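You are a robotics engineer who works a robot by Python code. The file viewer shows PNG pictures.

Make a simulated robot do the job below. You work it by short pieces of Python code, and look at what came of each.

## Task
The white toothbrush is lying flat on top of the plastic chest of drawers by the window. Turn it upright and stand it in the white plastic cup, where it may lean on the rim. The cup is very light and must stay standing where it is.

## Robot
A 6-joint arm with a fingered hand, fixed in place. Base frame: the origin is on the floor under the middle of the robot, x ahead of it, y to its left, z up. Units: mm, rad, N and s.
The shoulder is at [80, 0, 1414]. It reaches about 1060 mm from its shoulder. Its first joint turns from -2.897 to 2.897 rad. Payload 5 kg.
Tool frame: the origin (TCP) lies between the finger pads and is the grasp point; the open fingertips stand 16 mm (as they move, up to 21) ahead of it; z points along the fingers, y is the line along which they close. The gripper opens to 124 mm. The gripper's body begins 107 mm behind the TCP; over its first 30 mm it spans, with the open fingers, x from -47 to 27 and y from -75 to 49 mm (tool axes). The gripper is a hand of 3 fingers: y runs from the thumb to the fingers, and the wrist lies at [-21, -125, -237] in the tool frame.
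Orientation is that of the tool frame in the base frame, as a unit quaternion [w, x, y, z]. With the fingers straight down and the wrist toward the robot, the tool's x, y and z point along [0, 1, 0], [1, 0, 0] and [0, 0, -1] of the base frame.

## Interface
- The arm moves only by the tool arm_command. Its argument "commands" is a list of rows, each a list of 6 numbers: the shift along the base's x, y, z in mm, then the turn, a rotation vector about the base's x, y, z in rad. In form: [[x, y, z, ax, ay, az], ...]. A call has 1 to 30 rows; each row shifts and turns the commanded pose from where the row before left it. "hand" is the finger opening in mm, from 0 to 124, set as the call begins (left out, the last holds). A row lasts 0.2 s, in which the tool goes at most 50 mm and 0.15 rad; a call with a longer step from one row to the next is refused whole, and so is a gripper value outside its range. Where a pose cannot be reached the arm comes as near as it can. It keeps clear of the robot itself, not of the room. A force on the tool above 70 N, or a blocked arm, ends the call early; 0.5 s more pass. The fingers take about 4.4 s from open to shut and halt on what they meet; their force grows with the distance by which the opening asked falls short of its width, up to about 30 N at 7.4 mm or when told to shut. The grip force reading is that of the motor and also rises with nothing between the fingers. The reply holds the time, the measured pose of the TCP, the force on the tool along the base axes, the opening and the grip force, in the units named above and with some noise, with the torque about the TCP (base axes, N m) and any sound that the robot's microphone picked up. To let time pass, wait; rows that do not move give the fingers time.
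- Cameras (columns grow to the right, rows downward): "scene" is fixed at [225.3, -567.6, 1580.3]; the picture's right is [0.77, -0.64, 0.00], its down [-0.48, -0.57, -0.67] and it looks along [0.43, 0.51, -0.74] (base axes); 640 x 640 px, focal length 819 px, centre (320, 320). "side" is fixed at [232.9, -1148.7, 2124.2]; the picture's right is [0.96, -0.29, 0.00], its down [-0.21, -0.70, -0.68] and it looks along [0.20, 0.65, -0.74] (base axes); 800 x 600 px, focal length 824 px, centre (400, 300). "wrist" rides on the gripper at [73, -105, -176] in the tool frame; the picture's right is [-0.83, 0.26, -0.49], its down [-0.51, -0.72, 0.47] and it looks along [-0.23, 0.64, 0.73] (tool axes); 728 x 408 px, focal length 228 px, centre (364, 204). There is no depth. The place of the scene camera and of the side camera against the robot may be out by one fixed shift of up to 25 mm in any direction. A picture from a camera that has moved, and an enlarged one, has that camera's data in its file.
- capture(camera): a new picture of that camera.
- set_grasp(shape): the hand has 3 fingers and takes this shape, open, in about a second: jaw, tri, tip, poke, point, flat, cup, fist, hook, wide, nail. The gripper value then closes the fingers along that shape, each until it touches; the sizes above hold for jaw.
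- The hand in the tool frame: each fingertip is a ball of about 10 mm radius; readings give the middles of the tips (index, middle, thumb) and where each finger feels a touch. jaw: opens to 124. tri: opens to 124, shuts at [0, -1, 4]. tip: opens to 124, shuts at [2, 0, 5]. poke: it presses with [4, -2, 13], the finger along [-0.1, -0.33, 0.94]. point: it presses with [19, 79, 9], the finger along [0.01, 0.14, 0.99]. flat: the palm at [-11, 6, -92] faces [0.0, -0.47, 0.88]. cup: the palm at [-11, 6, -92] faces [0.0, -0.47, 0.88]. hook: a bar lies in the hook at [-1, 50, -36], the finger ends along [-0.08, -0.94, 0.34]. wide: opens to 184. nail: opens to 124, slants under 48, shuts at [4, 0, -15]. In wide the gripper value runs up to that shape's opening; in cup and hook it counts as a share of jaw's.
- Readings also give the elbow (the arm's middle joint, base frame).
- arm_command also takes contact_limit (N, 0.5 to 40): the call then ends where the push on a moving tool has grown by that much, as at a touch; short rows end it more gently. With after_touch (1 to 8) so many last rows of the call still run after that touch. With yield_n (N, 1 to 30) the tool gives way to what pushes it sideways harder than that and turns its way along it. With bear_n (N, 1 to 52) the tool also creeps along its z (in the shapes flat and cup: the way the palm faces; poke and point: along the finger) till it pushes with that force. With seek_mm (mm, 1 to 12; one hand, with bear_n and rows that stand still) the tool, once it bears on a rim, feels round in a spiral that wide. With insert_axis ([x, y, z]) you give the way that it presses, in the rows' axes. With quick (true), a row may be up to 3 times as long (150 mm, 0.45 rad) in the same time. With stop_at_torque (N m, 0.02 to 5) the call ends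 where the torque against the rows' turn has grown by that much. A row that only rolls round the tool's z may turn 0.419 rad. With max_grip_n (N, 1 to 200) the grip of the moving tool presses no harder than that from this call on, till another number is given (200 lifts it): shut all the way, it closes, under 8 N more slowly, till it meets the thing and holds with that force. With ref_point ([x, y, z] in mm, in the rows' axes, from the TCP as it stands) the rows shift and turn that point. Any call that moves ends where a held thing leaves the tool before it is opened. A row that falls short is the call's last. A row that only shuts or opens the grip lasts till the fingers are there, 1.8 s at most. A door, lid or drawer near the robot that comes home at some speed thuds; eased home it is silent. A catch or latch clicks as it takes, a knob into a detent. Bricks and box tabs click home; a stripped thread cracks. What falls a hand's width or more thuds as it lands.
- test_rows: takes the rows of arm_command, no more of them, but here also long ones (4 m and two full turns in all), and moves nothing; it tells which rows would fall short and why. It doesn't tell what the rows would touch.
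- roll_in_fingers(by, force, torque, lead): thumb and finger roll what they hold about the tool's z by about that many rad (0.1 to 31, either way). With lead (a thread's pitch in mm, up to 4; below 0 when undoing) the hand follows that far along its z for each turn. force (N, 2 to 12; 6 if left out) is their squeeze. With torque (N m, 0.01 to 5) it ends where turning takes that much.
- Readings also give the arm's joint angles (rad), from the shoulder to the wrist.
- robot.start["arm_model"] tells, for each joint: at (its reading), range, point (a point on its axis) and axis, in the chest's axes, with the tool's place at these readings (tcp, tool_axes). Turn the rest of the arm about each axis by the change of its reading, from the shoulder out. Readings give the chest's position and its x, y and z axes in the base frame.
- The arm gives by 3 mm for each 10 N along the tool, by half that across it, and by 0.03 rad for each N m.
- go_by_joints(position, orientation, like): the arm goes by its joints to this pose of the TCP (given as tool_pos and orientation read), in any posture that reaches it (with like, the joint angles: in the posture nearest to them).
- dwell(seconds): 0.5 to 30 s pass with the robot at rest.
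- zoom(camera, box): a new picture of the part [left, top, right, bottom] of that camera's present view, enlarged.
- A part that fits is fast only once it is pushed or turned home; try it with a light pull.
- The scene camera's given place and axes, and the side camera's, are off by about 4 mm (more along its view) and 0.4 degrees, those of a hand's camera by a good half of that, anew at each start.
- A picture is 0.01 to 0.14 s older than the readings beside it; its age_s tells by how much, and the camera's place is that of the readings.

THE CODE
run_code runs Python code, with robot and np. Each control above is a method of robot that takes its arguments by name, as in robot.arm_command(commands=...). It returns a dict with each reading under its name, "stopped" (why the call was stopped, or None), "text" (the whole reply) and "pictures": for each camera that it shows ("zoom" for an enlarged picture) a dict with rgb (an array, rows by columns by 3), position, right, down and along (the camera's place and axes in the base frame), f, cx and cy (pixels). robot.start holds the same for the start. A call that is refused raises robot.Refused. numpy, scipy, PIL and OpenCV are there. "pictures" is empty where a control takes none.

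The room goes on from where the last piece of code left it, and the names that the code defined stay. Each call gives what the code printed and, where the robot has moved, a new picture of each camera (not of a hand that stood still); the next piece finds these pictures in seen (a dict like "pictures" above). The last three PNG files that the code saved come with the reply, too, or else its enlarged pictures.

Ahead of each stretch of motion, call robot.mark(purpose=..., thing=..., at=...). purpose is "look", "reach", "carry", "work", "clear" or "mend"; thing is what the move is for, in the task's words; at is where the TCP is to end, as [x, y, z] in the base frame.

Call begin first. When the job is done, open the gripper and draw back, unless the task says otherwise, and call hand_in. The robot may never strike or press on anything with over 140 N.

Request:
begin()

```text
The code runs in /workdir/runs/start0.
time_s: 0.0
tool_pos: [740.5, -75.3, 1117.9]
orientation: [0.0, 0.707, 0.707, 0.0]
ft_force: [0.0, 0.4, -0.1]
moment: [0.02, 0.02, 0.0]
width: 123.8
gripper_force: 0.0
shape: jaw
fingertips: [[9.0, 71.3, 3.5], [-16.0, 72.3, 4.4], [0.1, -71.7, 1.6]]
joint angles: [0.178, 0.618, 0.0, 1.806, 0.11, -1.785, -0.12]
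elbow: [347.4, -49.1, 1097.4]
chest position: [0.6, -0.7, 1417.9]
chest axes: [[1.0, 0.0, 0.0], [0.0, 1.0, 0.0], [0.0, 0.0, 1.0]]
at 0 s; pictures: scene, wrist, side
```

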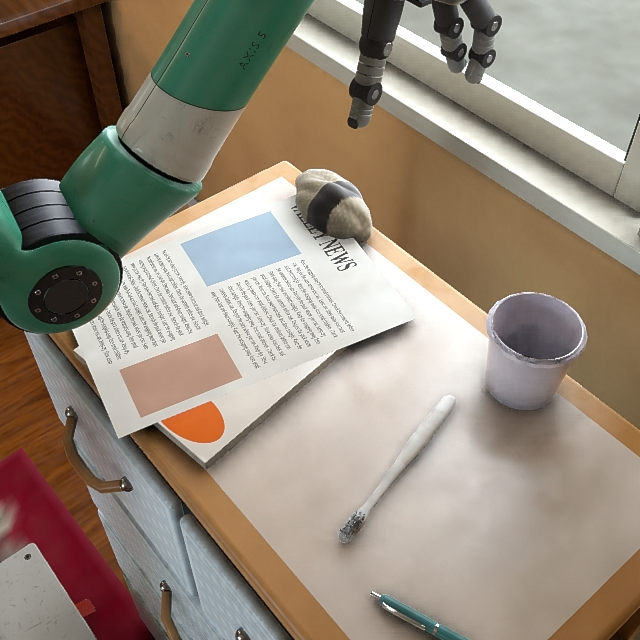

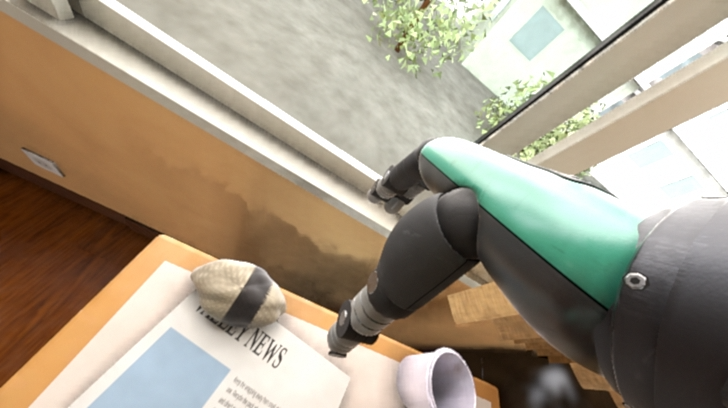

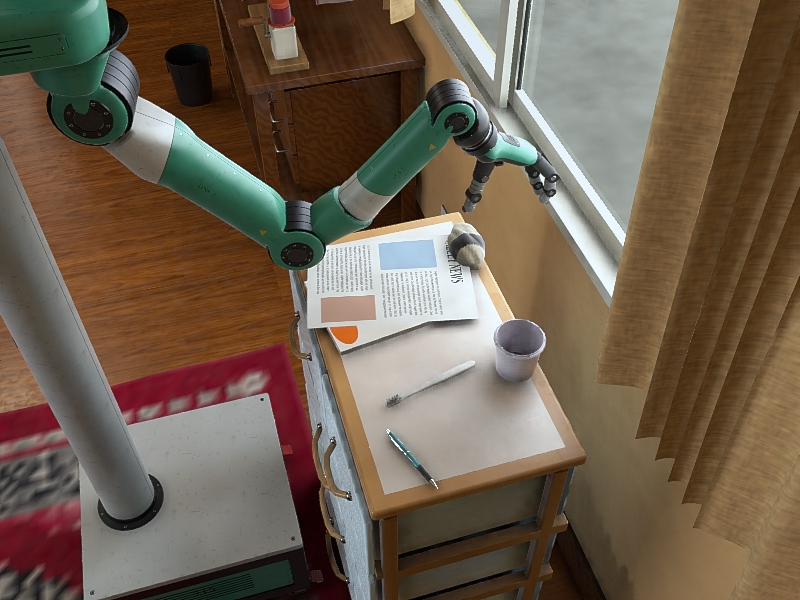

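```python
from PIL import Image
import json
print({k:(v if k!='pictures' else None) for k,v in robot.start.items()})
for k,p in robot.start['pictures'].items():
    print(k,{a:b for a,b in p.items() if a!='rgb'})
z1=robot.zoom(camera='scene',box=[310,380,490,560])
z2=robot.zoom(camera='scene',box=[460,270,620,430])
z3=robot.zoom(camera='side',box=[370,300,570,450])
for z in (z1,z2,z3):
    print({a:b for a,b in z['pictures']['zoom'].items() if a!='rgb'}, z['pictures']['zoom']['rgb'].shape)
```

```text
{'stopped': None, 'text': 'time_s: 0.0\ntool_pos: [740.5, -75.3, 1117.9]\norientation: [0.0, 0.707, 0.707, 0.0]\nft_force: [0.0, 0.4, -0.1]\nmoment: [0.02, 0.02, 0.0]\nwidth: 123.8\ngripper_force: 0.0\nshape: jaw\nfingertips: [[9.0, 71.3, 3.5], [-16.0, 72.3, 4.4], [0.1, -71.7, 1.6]]\njoint angles: [0.178, 0.618, 0.0, 1.806, 0.11, -1.785, -0.12]\nelbow: [347.4, -49.1, 1097.4]\nchest position: [0.6, -0.7, 1417.9]\nchest axes: [[1.0, 0.0, 0.0], [0.0, 1.0, 0.0], [0.0, 0.0, 1.0]]', 'time_s': 0.0, 'tool_pos': [740.5, -75.3, 1117.9], 'orientation': [0.0, 0.707, 0.707, 0.0], 'ft_force': [0.0, 0.4, -0.1], 'moment': [0.02, 0.02, 0.0], 'width': 123.8, 'gripper_force': 0.0, 'shape': 'jaw', 'fingertips': [[9.0, 71.3, 3.5], [-16.0, 72.3, 4.4], [0.1, -71.7, 1.6]], 'joint angles': [0.178, 0.618, 0.0, 1.806, 0.11, -1.785, -0.12], 'elbow': [347.4, -49.1, 1097.4], 'chest position': [0.6, -0.7, 1417.9], 'chest axes': [[1.0, 0.0, 0.0], [0.0, 1.0, 0.0], [0.0, 0.0, 1.0]], 'pictures': None, 'arm_model': {'at': [0.17855, 0.61802, 0.0, 1.80659, 0.10978, -1.78512, -0.11973], 'range': [[-2.86234, 2.86234], [-1.15192, 2.16421], [0.0, 0.0], [0.03491, 2.56563], [-2.86234, 2.86234], [-2.00713, 0.95993], [-3.00197, 3.00197]], 'point': [[80.0, 0.0, 101.9], [80.0, 0.0, -4.8], [150.9, -12.8, -106.3], [348.4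, -48.4, -320.1], [453.9, -67.5, -257.4], [615.7, -96.7, -68.7], [657.9, -96.7, -124.6]], 'axis': [[0.0, 0.0, -1.0], [-0.1777, -0.9841, 0.0], [0.0, 0.0, 0.0], [-0.1777, -0.9841, 0.0], [0.6467, -0.1167, 0.7538], [-0.0953, -0.9928, -0.072], [0.6019, 0.0001, -0.7986]], 'slides': [False, False, False, False, False, False, False], 'tcp': [740.6, -75.3, -306.2], 'tool_axes': [[-0.0001, 1.0, 0.0001], [1.0, 0.0001, 0.0001], [0.0001, 0.0001, -1.0]]}}
scene {'position': array([ 225.3, -567.6, 1580.3]), 'right': array([ 0.7665, -0.6422,  0.    ]), 'down': array([-0.4778, -0.5703, -0.6682]), 'along': array([ 0.4291,  0.5122, -0.7439]), 'f': 818.6, 'cx': 320.0, 'cy': 320.0, 'age_s': 0.069}
wrist {'position': array([ 635. ,   -1.3, 1291.2]), 'right': array([ 0.2617, -0.83  ,  0.4927]), 'down': array([-0.7216, -0.5073, -0.4712]), 'along': array([ 0.641 , -0.2321, -0.7316]), 'f': 227.5, 'cx': 364.0, 'cy': 204.0, 'age_s': 0.029}
side {'position': array([  232.9, -1148.7,  2124.2]), 'right': array([ 0.9569, -0.2904,  0.    ]), 'down': array([-0.2139, -0.7049, -0.6763]), 'along': array([ 0.1964,  0.6472, -0.7366]), 'f': 824.2, 'cx': 400.0, 'cy': 300.0, 'age_s': 0.041}
{'position': array([ 225.3, -567.6, 1580.3]), 'right': array([ 0.7665, -0.6422,  0.    ]), 'down': array([-0.4778, -0.5703, -0.6682]), 'along': array([ 0.4291,  0.5122, -0.7439]), 'f': 2910.6, 'cx': 35.6, 'cy': -213.3, 'age_s': 0.069} (640, 640, 3)
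{'position': array([ 225.3, -567.6, 1580.3]), 'right': array([ 0.7665, -0.6422,  0.    ]), 'down': array([-0.4778, -0.5703, -0.6682]), 'along': array([ 0.4291,  0.5122, -0.7439]), 'f': 3274.4, 'cx': -560.0, 'cy': 200.0, 'age_s': 0.069} (640, 640, 3)
{'position': array([  232.9, -1148.7,  2124.2]), 'right': array([ 0.9569, -0.2904,  0.    ]), 'down': array([-0.2139, -0.7049, -0.6763]), 'along': array([ 0.1964,  0.6472, -0.7366]), 'f': 3297.0, 'cx': 120.0, 'cy': 0.0, 'age_s': 0.041} (600, 800, 3)
at 0 s; pictures: 002_zoom.png, 003_zoom.png, 004_zoom.png
```

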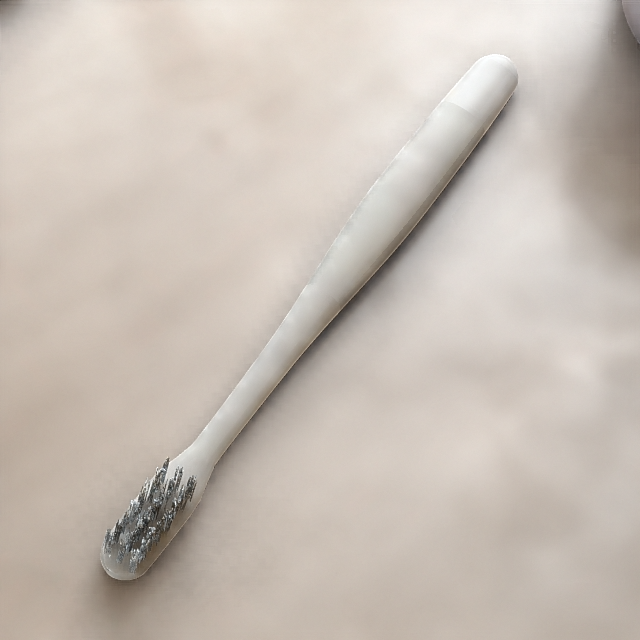

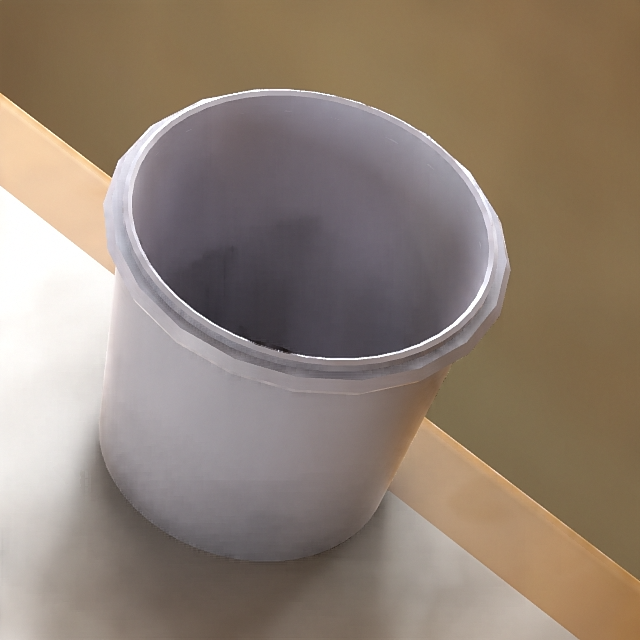

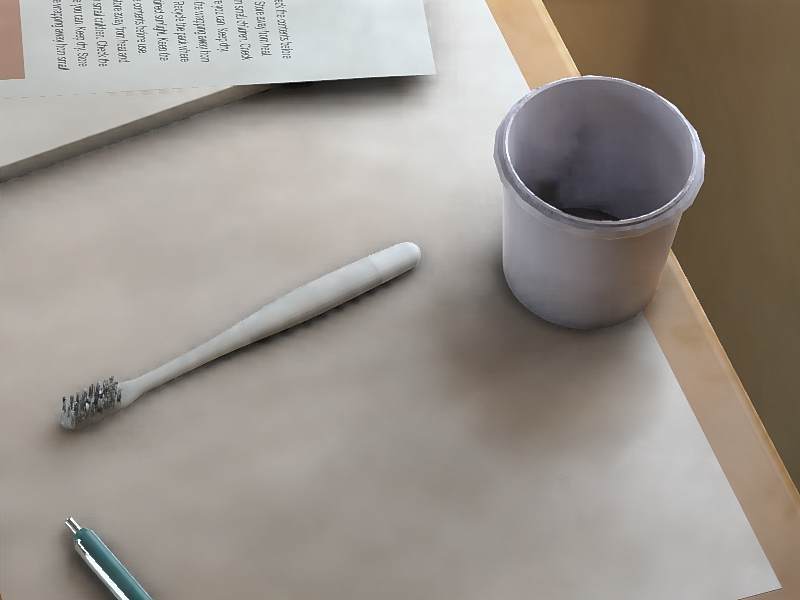

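```python
from scipy.spatial.transform import Rotation as Rot
np.set_printoptions(precision=3,suppress=True,linewidth=160)
def ray(p,u,v):
    d=np.array(p['along'])+np.array(p['right'])*(u-p['cx'])/p['f']+np.array(p['down'])*(v-p['cy'])/p['f']
    return np.array(p['position'],float),d/np.linalg.norm(d)
def tri(*rs):
    A=np.zeros((3,3));b=np.zeros(3)
    for o,d in rs:
        M=np.eye(3)-np.outer(d,d);A+=M;b+=M@o
    x=np.linalg.solve(A,b)
    return x,[round(float(np.linalg.norm(np.cross(x-o,d))),2) for o,d in rs]
def proj(p,X):
    d=np.array(X,float)-p['position'];z=d@p['along']
    return np.array([p['cx']+p['f']*(d@p['right'])/z,p['cy']+p['f']*(d@p['down'])/z]).T
def onz(r,z):
    o,d=r;return o+d*(z-o[2])/d[2]
P=robot.start['pictures']
Z1,Z2,Z3=[z['pictures']['zoom'] for z in (z1,z2,z3)]
print('handle end',tri(ray(Z1,503,68),ray(Z3,412,252)))
print('head end',tri(ray(Z1,119,568),ray(Z3,68,422)))
print('cup rim',tri(ray(Z2,312,225),ray(Z3,601,150)))
print('paper corner',tri(ray(P['scene'],414,318),ray(P['side'],478.5,318.5)))
print('paper corner',tri(ray(P['scene'],118,438),ray(P['side'],307.5,328)))
print('book corner',tri(ray(P['scene'],206,463),ray(P['side'],340.5,351)))
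print('chest corner',tri(ray(P['scene'],286,161),ray(P['side'],459,212)))
R0=Rot.from_quat([0.707,0.707,0,0]).as_matrix()
for t in robot.start['fingertips']:
    X=np.array(robot.start['tool_pos'])+R0@t
    print(X,proj(P['scene'],X),proj(P['side'],X),proj(P['wrist'],X))
z4=robot.zoom(camera='scene',box=[335,0,505,170])
z5=robot.zoom(camera='side',box=[445,125,578,225])
z6=robot.zoom(camera='wrist',box=[120,190,510,408])
```

```text
handle end (array([ 639.369, -278.181,  916.911]), [1.21, 1.21])
head end (array([ 460.027, -319.891,  909.191]), [0.09, 0.09])
cup rim (array([ 712.095, -307.7  ,  999.523]), [1.4, 1.4])
paper corner (array([ 689.525, -174.133,  913.213]), [1.8, 1.8])
paper corner (array([365.048, -87.328, 894.769]), [0.19, 0.19])
book corner (array([ 409.528, -180.767,  917.466]), [0.27, 0.27])
chest corner (array([760.7  , 140.269, 907.435]), [2.7, 2.7])
[ 811.8  -66.3 1114.4] [442.182  76.046] [526.758 192.147] [375.57 194.03]
[ 812.8  -91.3 1113.5] [460.207  86.619] [532.407 200.701] [392.927 204.935]
[ 668.8  -75.2 1116.3] [344.655 130.155] [457.03  208.906] [342.187 334.29 ]
at 0 s; pictures: 005_zoom.png, 006_zoom.png, 007_zoom.png
```

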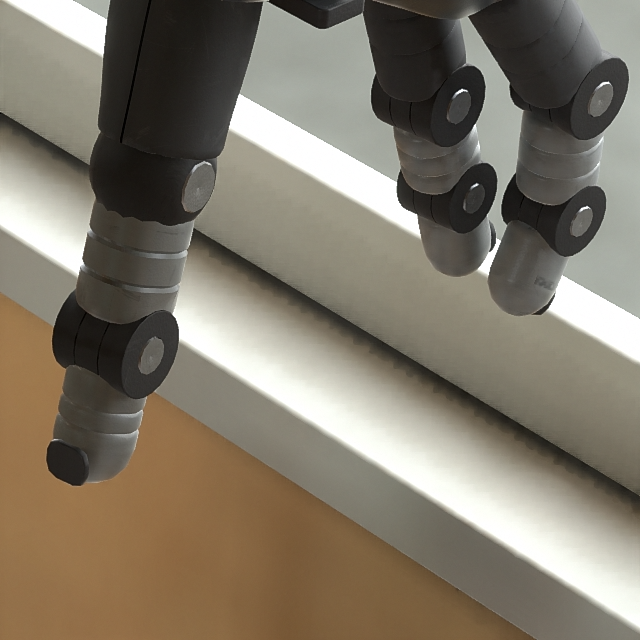

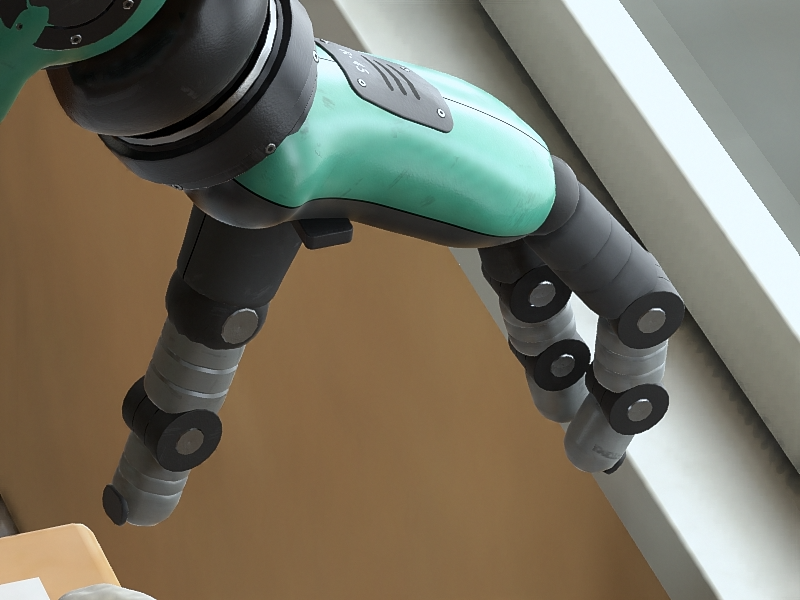

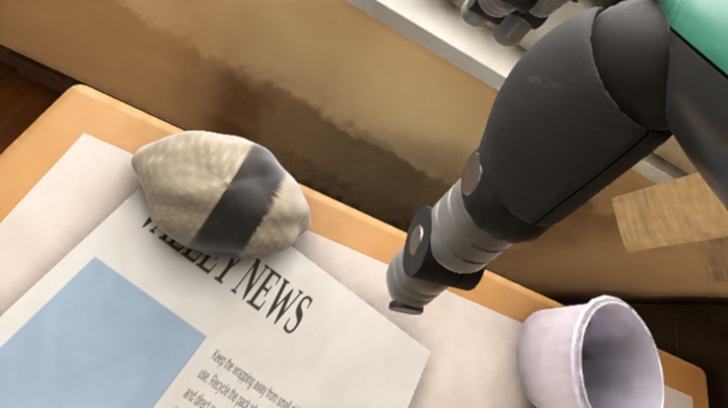

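```python
Z4,Z5,Z6=[z['pictures']['zoom'] for z in (z4,z5,z6)]
tips0=[np.array(robot.start['tool_pos'])+R0@t for t in robot.start['fingertips']]
obs=[((457,243),(560,394)),((522,281),(594,443)),((97,447),(146,494))]
for X,(a,b) in zip(tips0,obs):
    x,e=tri(ray(Z4,*a),ray(Z5,*b)); print(x,e,X-x)
    for Z,q in ((Z4,a),(Z5,b)):
        o,d=ray(Z,*q); w=X-o; w=w-d*(w@d); print('   perp',w)
print({a:b for a,b in Z6.items() if a!='rgb'})
for nm,q in dict(paper=(430,351),blue1=(94,257),blue2=(206,336),inner=(84,133)).items():
    print(nm,[onz(ray(Z6,*q),z) for z in (890,900,910,920)])
z7=robot.zoom(camera='scene',box=[160,140,440,420])
z8=robot.zoom(camera='side',box=[290,200,510,365])
z9=robot.zoom(camera='side',box=[350,380,600,567])
```

```text
[ 833.973  -66.754 1116.668] [2.82, 2.82] [-22.173   0.454  -2.268]
   perp [-13.227   5.863 -11.054]
   perp [-19.736   6.865  -4.408]
[ 835.829  -89.895 1114.862] [2.76, 2.76] [-23.029  -1.405  -1.362]
   perp [-12.523   4.97  -11.356]
   perp [-19.632   6.4    -5.015]
[ 693.08   -72.839 1115.025] [2.24, 2.24] [-24.28   -2.361   1.275]
   perp [-15.235   5.676  -9.295]
   perp [-21.41    5.925  -3.45 ]
{'position': array([ 635. ,   -1.3, 1291.2]), 'right': array([ 0.262, -0.83 ,  0.493]), 'down': array([-0.722, -0.507, -0.471]), 'along': array([ 0.641, -0.232, -0.732]), 'f': 424.7, 'cx': 455.5, 'cy': 27.2, 'age_s': 0.029}
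paper [array([ 661.9  , -205.059,  890.   ]), array([ 661.23 , -199.981,  900.   ]), array([ 660.559, -194.902,  910.   ]), array([ 659.889, -189.823,  920.   ])]
blue1 [array([642.932,  55.742, 890.   ]), array([642.734,  54.32 , 900.   ]), array([642.536,  52.898, 910.   ]), array([642.338,  51.476, 920.   ])]
blue2 [array([623.991, -34.65 , 890.   ]), array([624.266, -33.819, 900.   ]), array([624.54 , -32.988, 910.   ]), array([624.814, -32.156, 920.   ])]
inner [array([707.819, 113.908, 890.   ]), array([706.004, 111.036, 900.   ]), array([704.189, 108.165, 910.   ]), array([702.374, 105.293, 920.   ])]
at 0 s; pictures: 008_zoom.png, 009_zoom.png, 010_zoom.png
```

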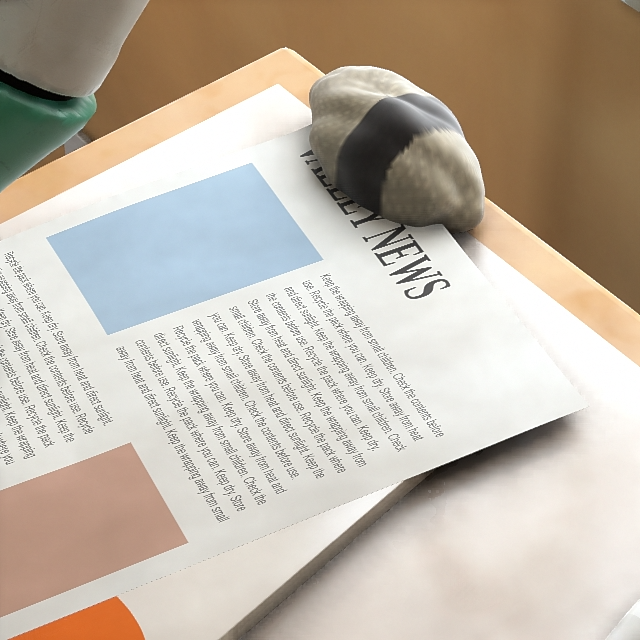

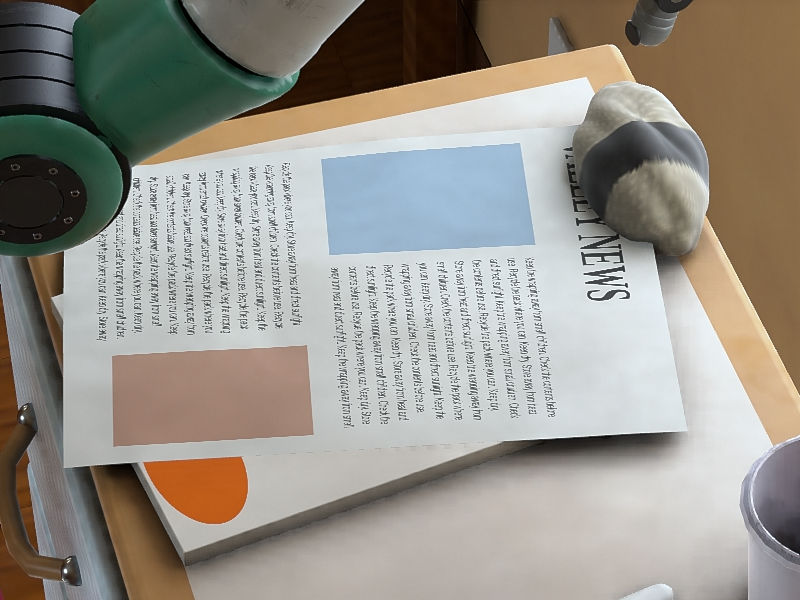

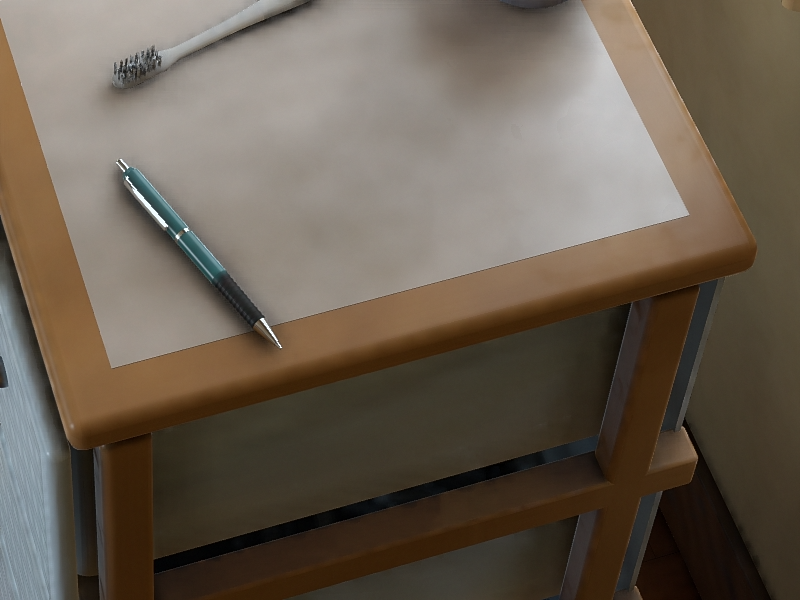

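```python
from scipy.optimize import least_squares
import cv2
Z7,Z8,Z9=[z['pictures']['zoom'] for z in (z7,z8,z9)]
za=robot.zoom(camera='scene',box=[350,520,470,640])['pictures']['zoom']
zb=robot.zoom(camera='side',box=[350,390,484,490])['pictures']['zoom']
zc=robot.zoom(camera='scene',box=[90,320,270,500])['pictures']['zoom']
```

```text
at 0 s; pictures: 011_zoom.png, 012_zoom.png, 013_zoom.png
```

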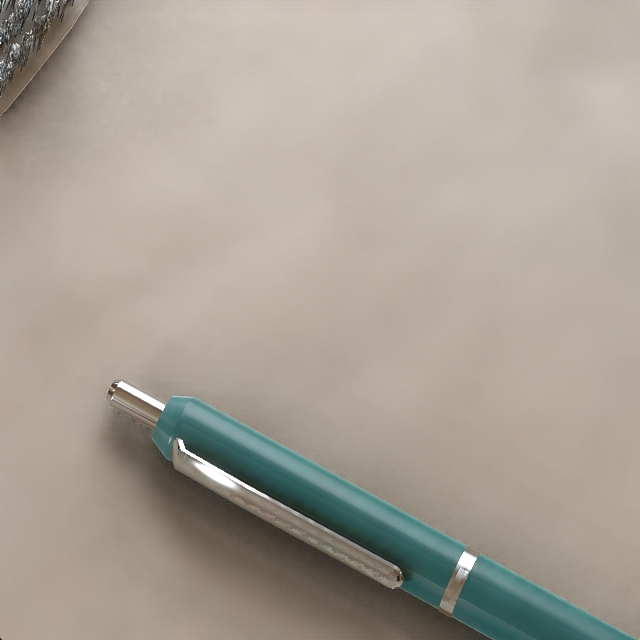

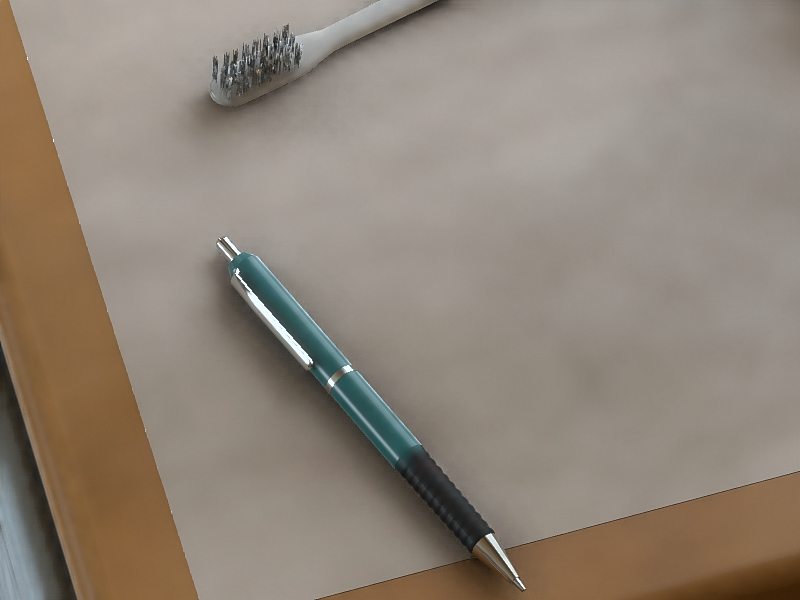

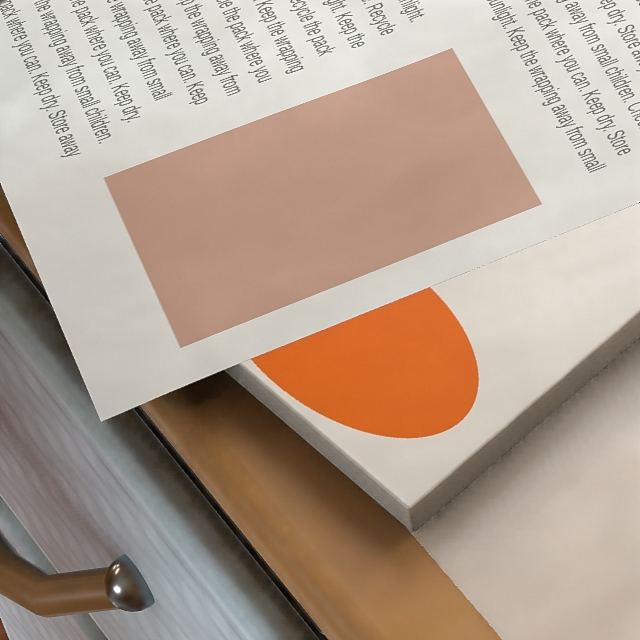

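```python
def corr(p,cam,x):
    S=x[0:3]
    i={'scene':3,'side':9,'wrist':15}[cam]
    dp=x[i:i+3];dr=x[i+3:i+6]
    B=np.array([p['right'],p['down'],p['along']]).T
    B2=B@Rot.from_rotvec(dr).as_matrix()
    q=dict(p);q['position']=np.array(p['position'])+B@dp+(S if cam!='wrist' else 0)
    q['right'],q['down'],q['along']=B2.T
    return q
OBS={
'inner':[(Z7,'scene',(278,84)),(Z8,'side',(586,77)),(Z6,'wrist',(84,133))],
'blue1':[(Z7,'scene',(252,162)),(Z8,'side',(520,143)),(Z6,'wrist',(94,257))],
'blue2':[(Z7,'scene',(323,260)),(Z8,'side',(535,244)),(Z6,'wrist',(206,336))],
'blue3':[(Z7,'scene',(47,238)),(Z8,'side',(321,158))],
'blue4':[(Z7,'scene',(107,335)),(Z8,'side',(329,255))],
'paper':[(Z7,'scene',(587,407)),(Z8,'side',(687,431)),(Z6,'wrist',(430,351))],
'pink1':[(zc,'scene',(452,47.5)),(Z8,'side',(307,345))],
'pink2':[(zc,'scene',(541.5,203.5)),(Z8,'side',(314,434))],
'pink3':[(zc,'scene',(104,178)),(Z8,'side',(112,355))],
'pink4':[(zc,'scene',(180,347.5)),(Z8,'side',(113,447))],
'paper2':[(zc,'scene',(101,421)),(Z8,'side',(64,467))],
'bookb':[(zc,'scene',(413,531)),(Z8,'side',(185,566))],
'pen':[(za,'scene',(113,390)),(zb,'side',(221,240))],
'clip':[(za,'scene',(400,579)),(zb,'side',(310,366))],
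}
KN=[(tips0[i],[(Z4,'scene',obs[i][0]),(Z5,'side',obs[i][1])]) for i in range(3)]
def fit(OBS,KN,extra=None):
    names=list(OBS)
    X0=np.concatenate([np.zeros(21)]+[tri(*[ray(p,*q) for p,c,q in OBS[n]])[0] for n in names])
    def res(x):
        r=list(x[0:3]/14)
        r+=list(x[3:6]/[2.5,2.5,5])+list(x[6:9]/0.005)+list(x[9:12]/[2.5,2.5,5])+list(x[12:15]/0.005)+list(x[15:18]/[1.5,1.5,3])+list(x[18:21]/0.003)
        pts={n:x[21+3*i:24+3*i] for i,n in enumerate(names)}
        for n in names:
            for p,c,q in OBS[n]:
                s=1.2 if c!='wrist' else 0.8*p['f']/227.5
                r+=list((proj(corr(p,c,x),pts[n])-q)/s)
        for X,ol in KN:
            for p,c,q in ol: r+=list((proj(corr(p,c,x),X)-q)/7)
        r.append((pts['inner'][2]-pts['bookb'][2])/1)
        if extra: r+=extra(x,pts)
        return np.array(r)
    s=least_squares(res,X0,x_scale='jac')
    C=np.linalg.inv(s.jac.T@s.jac);sd=np.sqrt(np.diag(C))
    print('cost',2*s.cost,len(s.fun)-len(X0));print(s.x[:21])
    for i,n in enumerate(names): print(n,s.x[21+3*i:24+3*i],sd[21+3*i:24+3*i])
    return s.x[:21]
cal=fit(OBS,KN)
sc=lambda p:corr(p,'scene',cal); sd_=lambda p:corr(p,'side',cal); wr=lambda p:corr(p,'wrist',cal)
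print('handle end',tri(ray(sc(Z1),498,75),ray(sd_(Z3),408,255)))
print('head end',tri(ray(sc(Z1),124,557),ray(sd_(Z3),73,417)))
print('cup rim',tri(ray(sc(Z2),312,225),ray(sd_(Z3),601,150)))
```

```text
cost 8.028807404600375 35
[-17.31    0.166  -3.244  -0.41    0.415   1.053  -0.002  -0.001  -0.001  -0.101  -0.108  -1.613   0.002  -0.004  -0.001   0.195  -0.118   2.357  -0.
   0.001   0.001]
inner [704.683 104.47  918.285] [1.731 2.525 3.137]
blue1 [644.302  48.844 930.913] [1.541 2.003 2.72 ]
blue2 [626.902 -31.836 930.01 ] [1.512 1.615 2.431]
blue3 [531.517  73.091 927.185] [2.447 4.879 5.252]
blue4 [513.773  -6.888 930.878] [2.374 4.017 4.801]
paper [ 660.604 -185.664  927.467] [1.529 1.585 2.29 ]
pink1 [483.811 -68.87  929.863] [2.356 3.221 4.304]
pink2 [ 470.068 -131.838  929.143] [2.371 2.798 3.985]
pink3 [380.418 -45.587 929.685] [2.681 4.971 6.344]
pink4 [ 366.698 -107.665  927.169] [2.706 4.013 5.653]
paper2 [ 338.378 -114.168  926.832] [2.807 4.305 6.109]
bookb [ 384.828 -190.189  918.315] [2.532 2.246 3.215]
pen [ 420.313 -377.915  924.855] [2.591 2.756 2.794]
clip [ 432.272 -427.897  928.459] [2.598 2.951 2.74 ]
handle end (array([ 610.911, -283.178,  924.074]), [0.1, 0.1])
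head end (array([ 437.754, -325.077,  922.549]), [0.21, 0.21])
cup rim (array([ 686.397, -310.361, 1004.048]), [0.01, 0.01])
at 0 s; pictures: none, as the robot has not moved
```

```python
from PIL import ImageDraw
rimS=[(131,205),(145,150),(200,106),(280,94),(380,119),(450,168),(490,240),(480,295),(430,340),(340,360),(250,342),(170,288)]
rimD=[(508,140),(525,101),(560,83),(600,79),(650,93),(685,125),(695,165),(675,203),(615,222),(560,211),(520,178)]
for z in (1000,1004,1008):
    for nm,Zp,pts in (('s',sc(Z2),rimS),('d',sd_(Z3),rimD)):
        Q=np.array([onz(ray(Zp,*q),z) for q in pts])[:,:2]
        s=least_squares(lambda c:np.linalg.norm(Q-c[:2],axis=1)-c[2],[686,-310,40]);print(z,nm,s.x,np.std(s.fun))
baseS=[(99,440),(115,487),(160,530),(220,556),(280,562),(340,545),(378,510)]
baseD=[(504,270),(520,302),(550,322),(590,330),(630,319),(652,298)]
for nm,Zp,pts in (('s',sc(Z2),baseS),('d',sd_(Z3),baseD)):
    Q=np.array([onz(ray(Zp,*q),919) for q in pts])[:,:2]
    s=least_squares(lambda c:np.linalg.norm(Q-c[:2],axis=1)-c[2],[686,-310,40]);print(nm,s.x,np.std(s.fun))
A=np.array([437.75,-325.08,922.5]);B=np.array([610.9,-283.2,924.]);u=(B-A);u[2]=0;u/=np.linalg.norm(u);n=np.array([-u[1],u[0],0]);print(u,np.degrees(np.arctan2(u[1],u[0])))
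L=[(480,59),(440,102),(400,152),(360,203),(330,250),(303,290),(270,338),(230,393),(195,441),(172,461),(101,552)]
Rr=[(517,84),(485,133),(450,181),(410,233),(370,277),(335,316),(300,356),(260,408),(217,463),(200,500),(143,574)]
for pts in (L,Rr,[(507,57),(113,578)]):
    for q in pts:
        X=onz(ray(sc(Z1),*q),923.5)-A;print(round(X@u,1),round(X@n,1),end=' | ')
    print()
zd=robot.zoom(camera='side',box=[370,335,503,435])['pictures']['zoom']
ze=robot.zoom(camera='scene',box=[370,385,476,491])['pictures']['zoom']
zf=robot.zoom(camera='scene',box=[320,450,426,556])['pictures']['zoom']
```

```text
1000 s [ 689.73  -307.411   41.419] 0.5495954806604999
1000 d [ 688.546 -306.827   41.584] 0.43376450353592355
1004 s [ 686.384 -309.213   41.132] 0.54577881310406
1004 d [ 686.858 -309.831   41.435] 0.43221840555180313
1008 s [ 683.038 -311.014   40.844] 0.5419621455474228
1008 d [ 685.171 -312.834   41.287] 0.4306723075676151
s [ 686.856 -309.267   36.381] 0.14503329982332996
d [ 686.174 -309.785   35.515] 0.09335360105133143
[0.972 0.235 0.   ] 13.597063475182487
180.4 7.0 | 161.3 8.4 | 140.7 8.4 | 120.3 8.4 | 103.2 6.8 | 88.6 5.9 | 71.6 4.9 | 52.2 4.2 | 35.7 3.6 | 27.7 5.1 | -2.9 4.9 | 
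179.1 -5.5 | 159.7 -6.8 | 140.6 -7.3 | 120.2 -7.3 | 102.4 -6.1 | 87.0 -5.1 | 71.7 -4.2 | 53.1 -4.3 | 33.9 -4.2 | 23.0 -6.6 | -1.5 -6.6 | 
185.5 1.4 | -6.7 -1.4 |
at 0 s; pictures: 014_zoom.png, 015_zoom.png, 016_zoom.png
```

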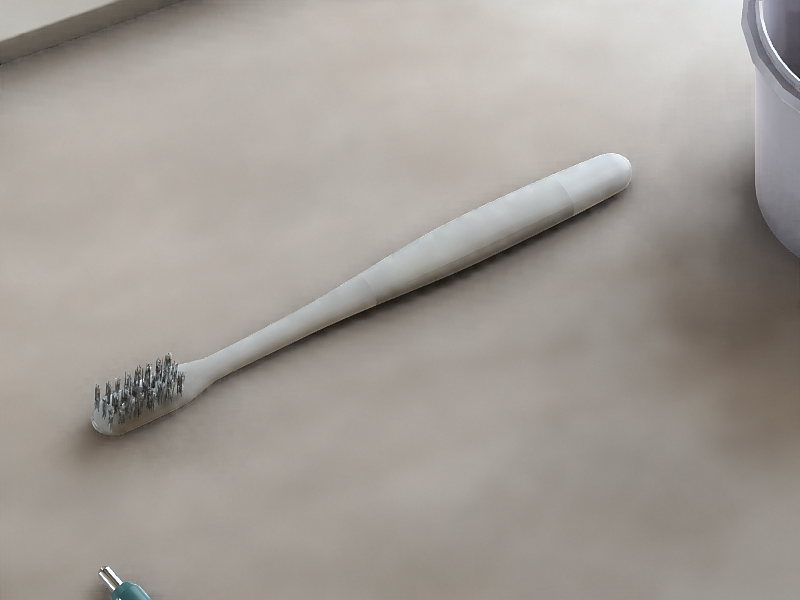

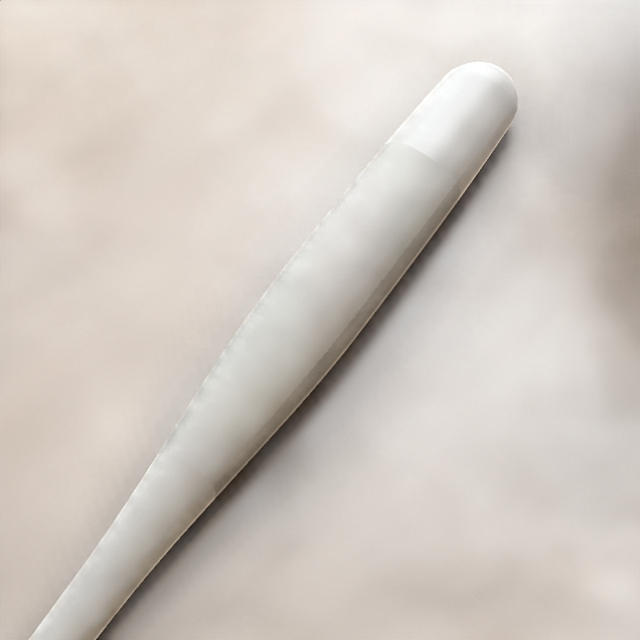

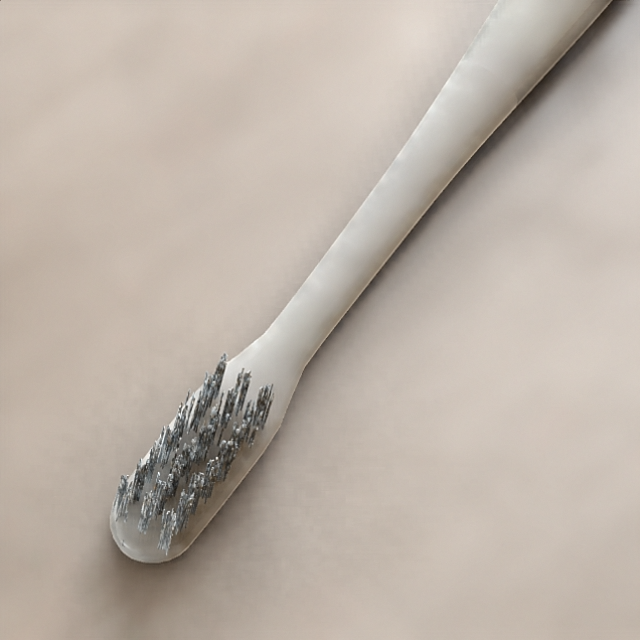

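```python
AM=robot.start['arm_model']
OFF=np.array(robot.start['tool_pos'])-np.array(AM['tcp']);print(OFF)
def fk(q):
    R=np.eye(3);t=np.zeros(3);pts=[]
    for i in range(7):
        p=np.array(AM['point'][i]);a=np.array(AM['axis'][i]);pts.append(R@p+t+OFF)
        if np.linalg.norm(a)<.5: continue
        Ri=Rot.from_rotvec(a/np.linalg.norm(a)*(q[i]-AM['at'][i])).as_matrix()
        t=t+R@(p-Ri@p);R=R@Ri
    return R@np.array(AM['tcp'])+t+OFF,R@np.array(AM['tool_axes']).T,np.array(pts)
def ik(p,R,q0):
    idx=[0,1,3,4,5,6]
    def f(v):
        q=np.zeros(7);q[idx]=v;a,b,_=fk(q)
        return np.r_[a-p,300*Rot.from_matrix(b@R.T).as_rotvec()]
    s=least_squares(f,np.array(q0)[idx]);q=np.zeros(7);q[idx]=s.x
    return q,np.linalg.norm(s.fun)
def pose(r):
    w,x,y,z=r['orientation'];return np.array(r['tool_pos'],float),Rot.from_quat([x,y,z,w]).as_matrix()
def row(p0,Ra,p1,Rb): return list(map(float,np.r_[p1-p0,Rot.from_matrix(Rb@Ra.T).as_rotvec()]))
up=np.array([0,0,1.])
p0,R0=pose(robot.start)
G=A+u*72+n*0.4;G[2]=918
RB=np.array([u,-n,-up]).T;RA=np.array([-u,n,-up]).T
for R in (RA,RB):
    q,e=ik(G,R,AM['at']);print(q,e,fk(q)[2][[3,5]])
    print(robot.test_rows(commands=[row(p0,R0,G+[0,0,50],R),[0,0,-55,0,0,0]])['text'])
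def Rplace(a,th):
    a=np.radians(a);th=np.radians(th);h=np.array([np.cos(a),np.sin(a),0])
    z=h*np.cos(th)-up*np.sin(th);x=-up*np.cos(th)-h*np.sin(th)
    return np.array([x,np.cross(z,x),z]).T
print(Rplace(-100,24))
# cup floor, sill, curtain, rock
o,d=ray(sd_(Z3),585,207)
for z in (918,921,924,927,930): X=onz((o,d),z);print(z,np.linalg.norm(X[:2]-[686.5,-309.5]))
print('rock top',tri(ray(sc(Z7),405,120),ray(sd_(Z8),650,135)))
```

```text
[  -0.1    0.  1424.1]
[ 0.726  0.617  0.     1.202  0.484 -2.311 -2.293] 6.524127463258067e-13 [[ 283.665 -180.76  1103.704]
 [ 557.711 -424.058 1155.57 ]]
would fall short: row 1, 2 (row 1: joint 5 at its end (1 is at the shoulder); short by 184.0 mm and 0.925 rad; no clear posture reaches the last pose from here)
fingertips at the last pose, as now bent (base frame): [[482.0, -241.0, 907.0], [506.0, -234.0, 906.0], [525.0, -378.0, 909.0]]
[ 0.469  0.105  0.     1.975 -0.476 -1.619  0.727] 2.1756252151662145e-13 [[ 153.706  -37.363 1010.703]
 [ 457.475 -191.429 1155.523]]
every row is in reach
fingertips at the last pose, as now bent (base frame): [[533.0, -375.0, 907.0], [509.0, -382.0, 906.0], [491.0, -238.0, 909.0]]
[[ 0.071  0.985 -0.159]
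 [ 0.401 -0.174 -0.9  ]
 [-0.914 -0.    -0.407]]
918 36.951198107064
921 34.46669002465655
924 31.983235510763766
927 29.501100640335167
930 27.020649085807587
rock top (array([703.831,  -3.042, 963.794]), [2.52, 2.52])
at 0 s; pictures: scene, wrist, side
```

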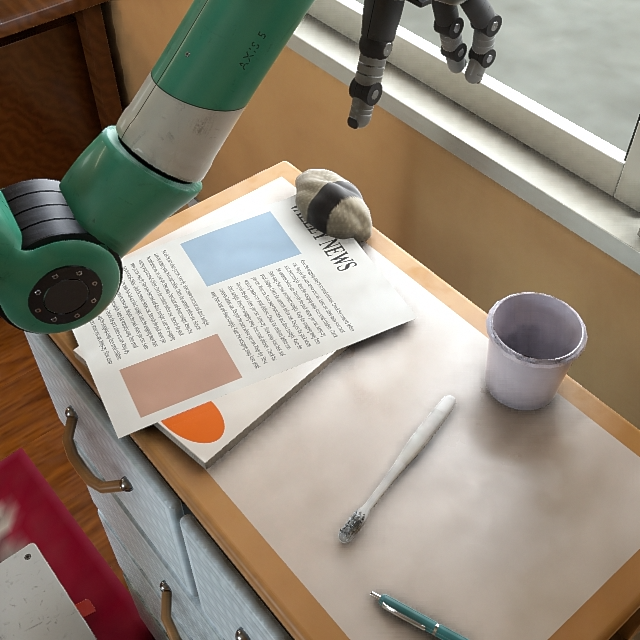

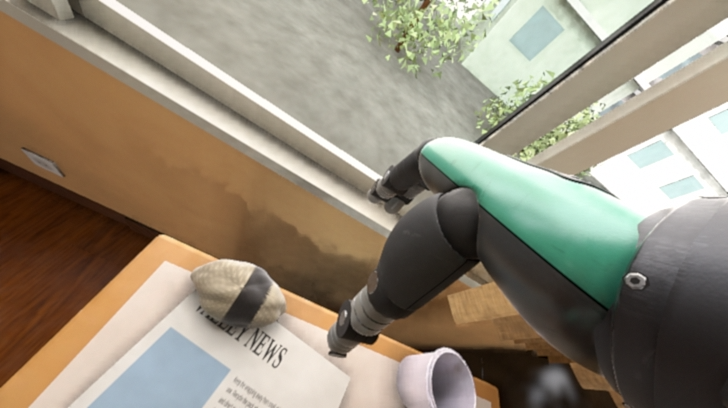

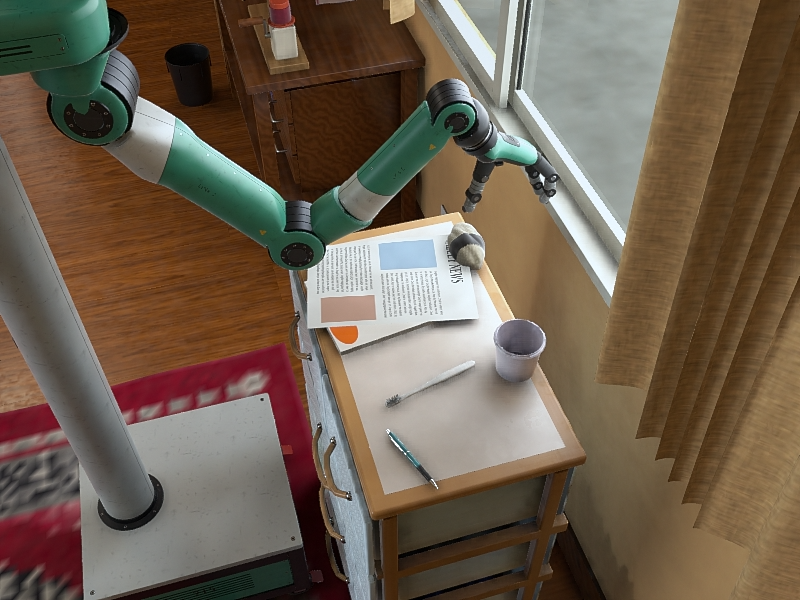

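```python
def plane(p,a,b):
    o,d1=ray(p,*a);_,d2=ray(p,*b);N=np.cross(d1,d2);return o,N/np.linalg.norm(N)
o,N=plane(sc(P['scene']),(295,36),(640,255))
for q in ((548,205),(610,296)):
    o2,d=ray(sd_(P['side']),*q);print('sill',o2+d*((o-o2)@N)/(d@N))
print('curtain',tri(ray(sd_(P['side']),598,383),ray(wr(P['wrist']),455,324)))
C=np.array([686.5,-309.5,921.5])
qg,_=ik(G,RB,AM['at'])
for a in (-140,-130,-120,-110,-100,-90):
    R=Rplace(a,24);p=C-R@np.array([4+113.5,0,-8])
    for dz in (0,110):
        q,e=ik(p+[0,0,dz],R,qg);pts=fk(q)[2]
        print(a,dz,p,q,round(e,2),'elbow',pts[3].round(),'wrist',pts[5].round(),'cam',(p+[0,0,dz]+R@[73,-105,-176]).round(),'turn',round(np.degrees(Rot.from_matrix(R@RB.T).magnitude())))
```

```text
sill [919.403  77.572 933.09 ]
sill [ 935.122 -197.229  917.973]
curtain (array([ 810.018, -391.721,  924.459]), [2.99, 2.99])
-140 0 [ 644.291 -344.918 1025.588] [ 0.177  0.657  0.     1.094 -1.246 -1.634  0.093] 0.0 elbow [ 360.  -50. 1115.] wrist [ 724. -115. 1142.] cam [ 723. -142. 1030.] turn 71
-140 110 [ 644.291 -344.918 1025.588] [ 0.177  0.72   0.     1.284 -1.271 -1.712 -0.149] 0.0 elbow [ 378.  -53. 1133.] wrist [ 724. -115. 1252.] cam [ 723. -142. 1140.] turn 71
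-130 0 [ 651.082 -351.709 1025.588] [ 0.182  0.558  0.     1.265 -1.207 -1.494 -0.034] 0.0 elbow [ 329.  -46. 1088.] wrist [ 689. -112. 1142.] cam [ 693. -138. 1030.] turn 74
-130 110 [ 651.082 -351.709 1025.588] [ 0.182  0.635  0.     1.439 -1.199 -1.585 -0.268] 0.0 elbow [ 354.  -50. 1109.] wrist [ 689. -112. 1252.] cam [ 693. -138. 1140.] turn 74
-120 0 [ 658.95  -357.218 1025.588] [ 0.196  0.471  0.     1.408 -1.135 -1.348 -0.158] 0.0 elbow [ 299.  -44. 1068.] wrist [ 655. -114. 1142.] cam [ 663. -140. 1030.] turn 79
-120 110 [ 658.95  -357.218 1025.588] [ 0.196  0.56   0.     1.574 -1.097 -1.46  -0.389] 0.0 elbow [ 329.  -50. 1089.] wrist [ 655. -114. 1252.] cam [ 663. -140. 1140.] turn 79
-110 0 [ 667.655 -361.277 1025.588] [ 0.223  0.396  0.     1.528 -1.03  -1.2   -0.292] 0.0 elbow [ 271.  -43. 1052.] wrist [ 622. -123. 1142.] cam [ 634. -146. 1030.] turn 85
-110 110 [ 667.655 -361.277 1025.588] [ 0.223  0.494  0.     1.689 -0.963 -1.342 -0.519] 0.0 elbow [ 306.  -51. 1073.] wrist [ 622. -123. 1252.] cam [ 634. -146. 1140.] turn 85
-100 0 [ 676.932 -363.763 1025.588] [ 0.262  0.331  0.     1.626 -0.886 -1.056 -0.448] 0.0 elbow [ 246.  -45. 1040.] wrist [ 590. -137. 1142.] cam [ 607. -158. 1030.] turn 91
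-100 110 [ 676.932 -363.763 1025.588] [ 0.262  0.437  0.     1.785 -0.796 -1.234 -0.665] 0.0 elbow [ 284.  -55. 1060.] wrist [ 590. -137. 1252.] cam [ 607. -158. 1140.] turn 91
-90 0 [ 686.5   -364.6   1025.588] [ 0.314  0.281  0.     1.699 -0.69  -0.924 -0.643] 0.0 elbow [ 226.  -47. 1032.] wrist [ 562. -156. 1142.] cam [ 582. -174. 1030.] turn 98
-90 110 [ 686.5   -364.6   1025.588] [ 0.314  0.393  0.     1.858 -0.593 -1.142 -0.832] 0.0 elbow [ 266.  -60. 1051.] wrist [ 562. -156. 1252.] cam [ 582. -174. 1140.] turn 98
at 0 s; pictures: none, as the robot has not moved
```

```python
from scipy.spatial.transform import Slerp
from math import comb
def bez(Ps,t):
    k=len(Ps)-1;return sum(comb(k,i)*(1-t)**(k-i)*t**i*np.array(Pp,float) for i,Pp in enumerate(Ps))
def ease(t): return t*t*(3-2*t)
def slerp(Ra,Rb,t): return Rot.from_rotvec(t*Rot.from_matrix(Rb@Ra.T).as_rotvec()).as_matrix()@Ra
def rows_of(ps): return [row(*ps[i],*ps[i+1]) for i in range(len(ps)-1)]
def chk(rows):
    a=np.array(rows);print('max step',np.linalg.norm(a[:,:3],axis=1).max(),np.linalg.norm(a[:,3:],axis=1).max())
pre=G-RB@np.array([4,0,0])+[0,0,42]
N=19
ps=[(bez([p0,[pre[0]+20,pre[1]+20,1075],pre],ease(t)),slerp(R0,RB,ease(min(1,t*1.1)))) for t in np.linspace(0,1,N+1)]
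rows=rows_of(ps);chk(rows)
t=robot.test_rows(commands=rows)['text'];print(t)
assert 'every row' in t
robot.mark(purpose='reach',thing='white toothbrush',at=[float(v) for v in pre-[0,0,40]])
r=robot.set_grasp(shape='nail');print(r['text'])
r=robot.arm_command(commands=rows,hand=22);print(r['text'])
cmd=ps[-1]
zs=robot.zoom(camera='scene',box=[310,380,470,540])['pictures']['zoom']
zd=robot.zoom(camera='side',box=[360,320,493,420])['pictures']['zoom']
zw=robot.zoom(camera='wrist',box=[230,180,500,340])['pictures']['zoom']
```

```text
max step 33.73763962395349 0.11564420107131339
every row is in reach
fingertips at the last pose, as now bent (base frame): [[529.0, -376.0, 954.0], [505.0, -383.0, 953.0], [487.0, -239.0, 956.0]]
time_s: 0.9
tool_pos: [740.4, -75.2, 1117.9]
orientation: [0.0, 0.707, 0.707, 0.0]
ft_force: [0.0, 0.6, 0.8]
moment: [0.0, 0.02, -0.02]
width: 119.1
gripper_force: 0.0
shape: nail
fingertips: [[1.1, 67.6, 3.9], [-12.7, -3.7, -51.0], [0.1, -71.7, 1.6]]
joint angles: [0.178, 0.618, 0.0, 1.806, 0.11, -1.785, -0.12]
elbow: [347.4, -49.1, 1097.4]
chest position: [0.6, -0.7, 1417.9]
chest axes: [[1.0, 0.0, 0.0], [0.0, 1.0, 0.0], [0.0, 0.0, 1.0]]
time_s: 5.0
tool_pos: [505.1, -308.6, 959.7]
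orientation: [0.0, 0.993, 0.116, 0.001]
ft_force: [0.7, -0.4, 0.2]
moment: [0.01, 0.0, 0.03]
width: 22.3
gripper_force: 0.1
shape: nail
fingertips: [[4.5, 21.6, -15.0], [-12.8, -3.4, -55.5], [2.6, -21.7, -15.2]]
joint angles: [0.475, 0.145, 0.0, 2.051, -0.478, -1.721, 0.672]
elbow: [167.0, -45.5, 1011.8]
joints allow a turn about the tool's z of: [0.524, -2.094]
chest position: [0.6, -0.8, 1417.9]
chest axes: [[1.0, 0.0, 0.0], [0.0, 1.0, 0.0], [0.0, 0.0, 1.0]]
at 5 s; pictures: scene, wrist, side, 023_zoom.png, 024_zoom.png, 025_zoom.png
```

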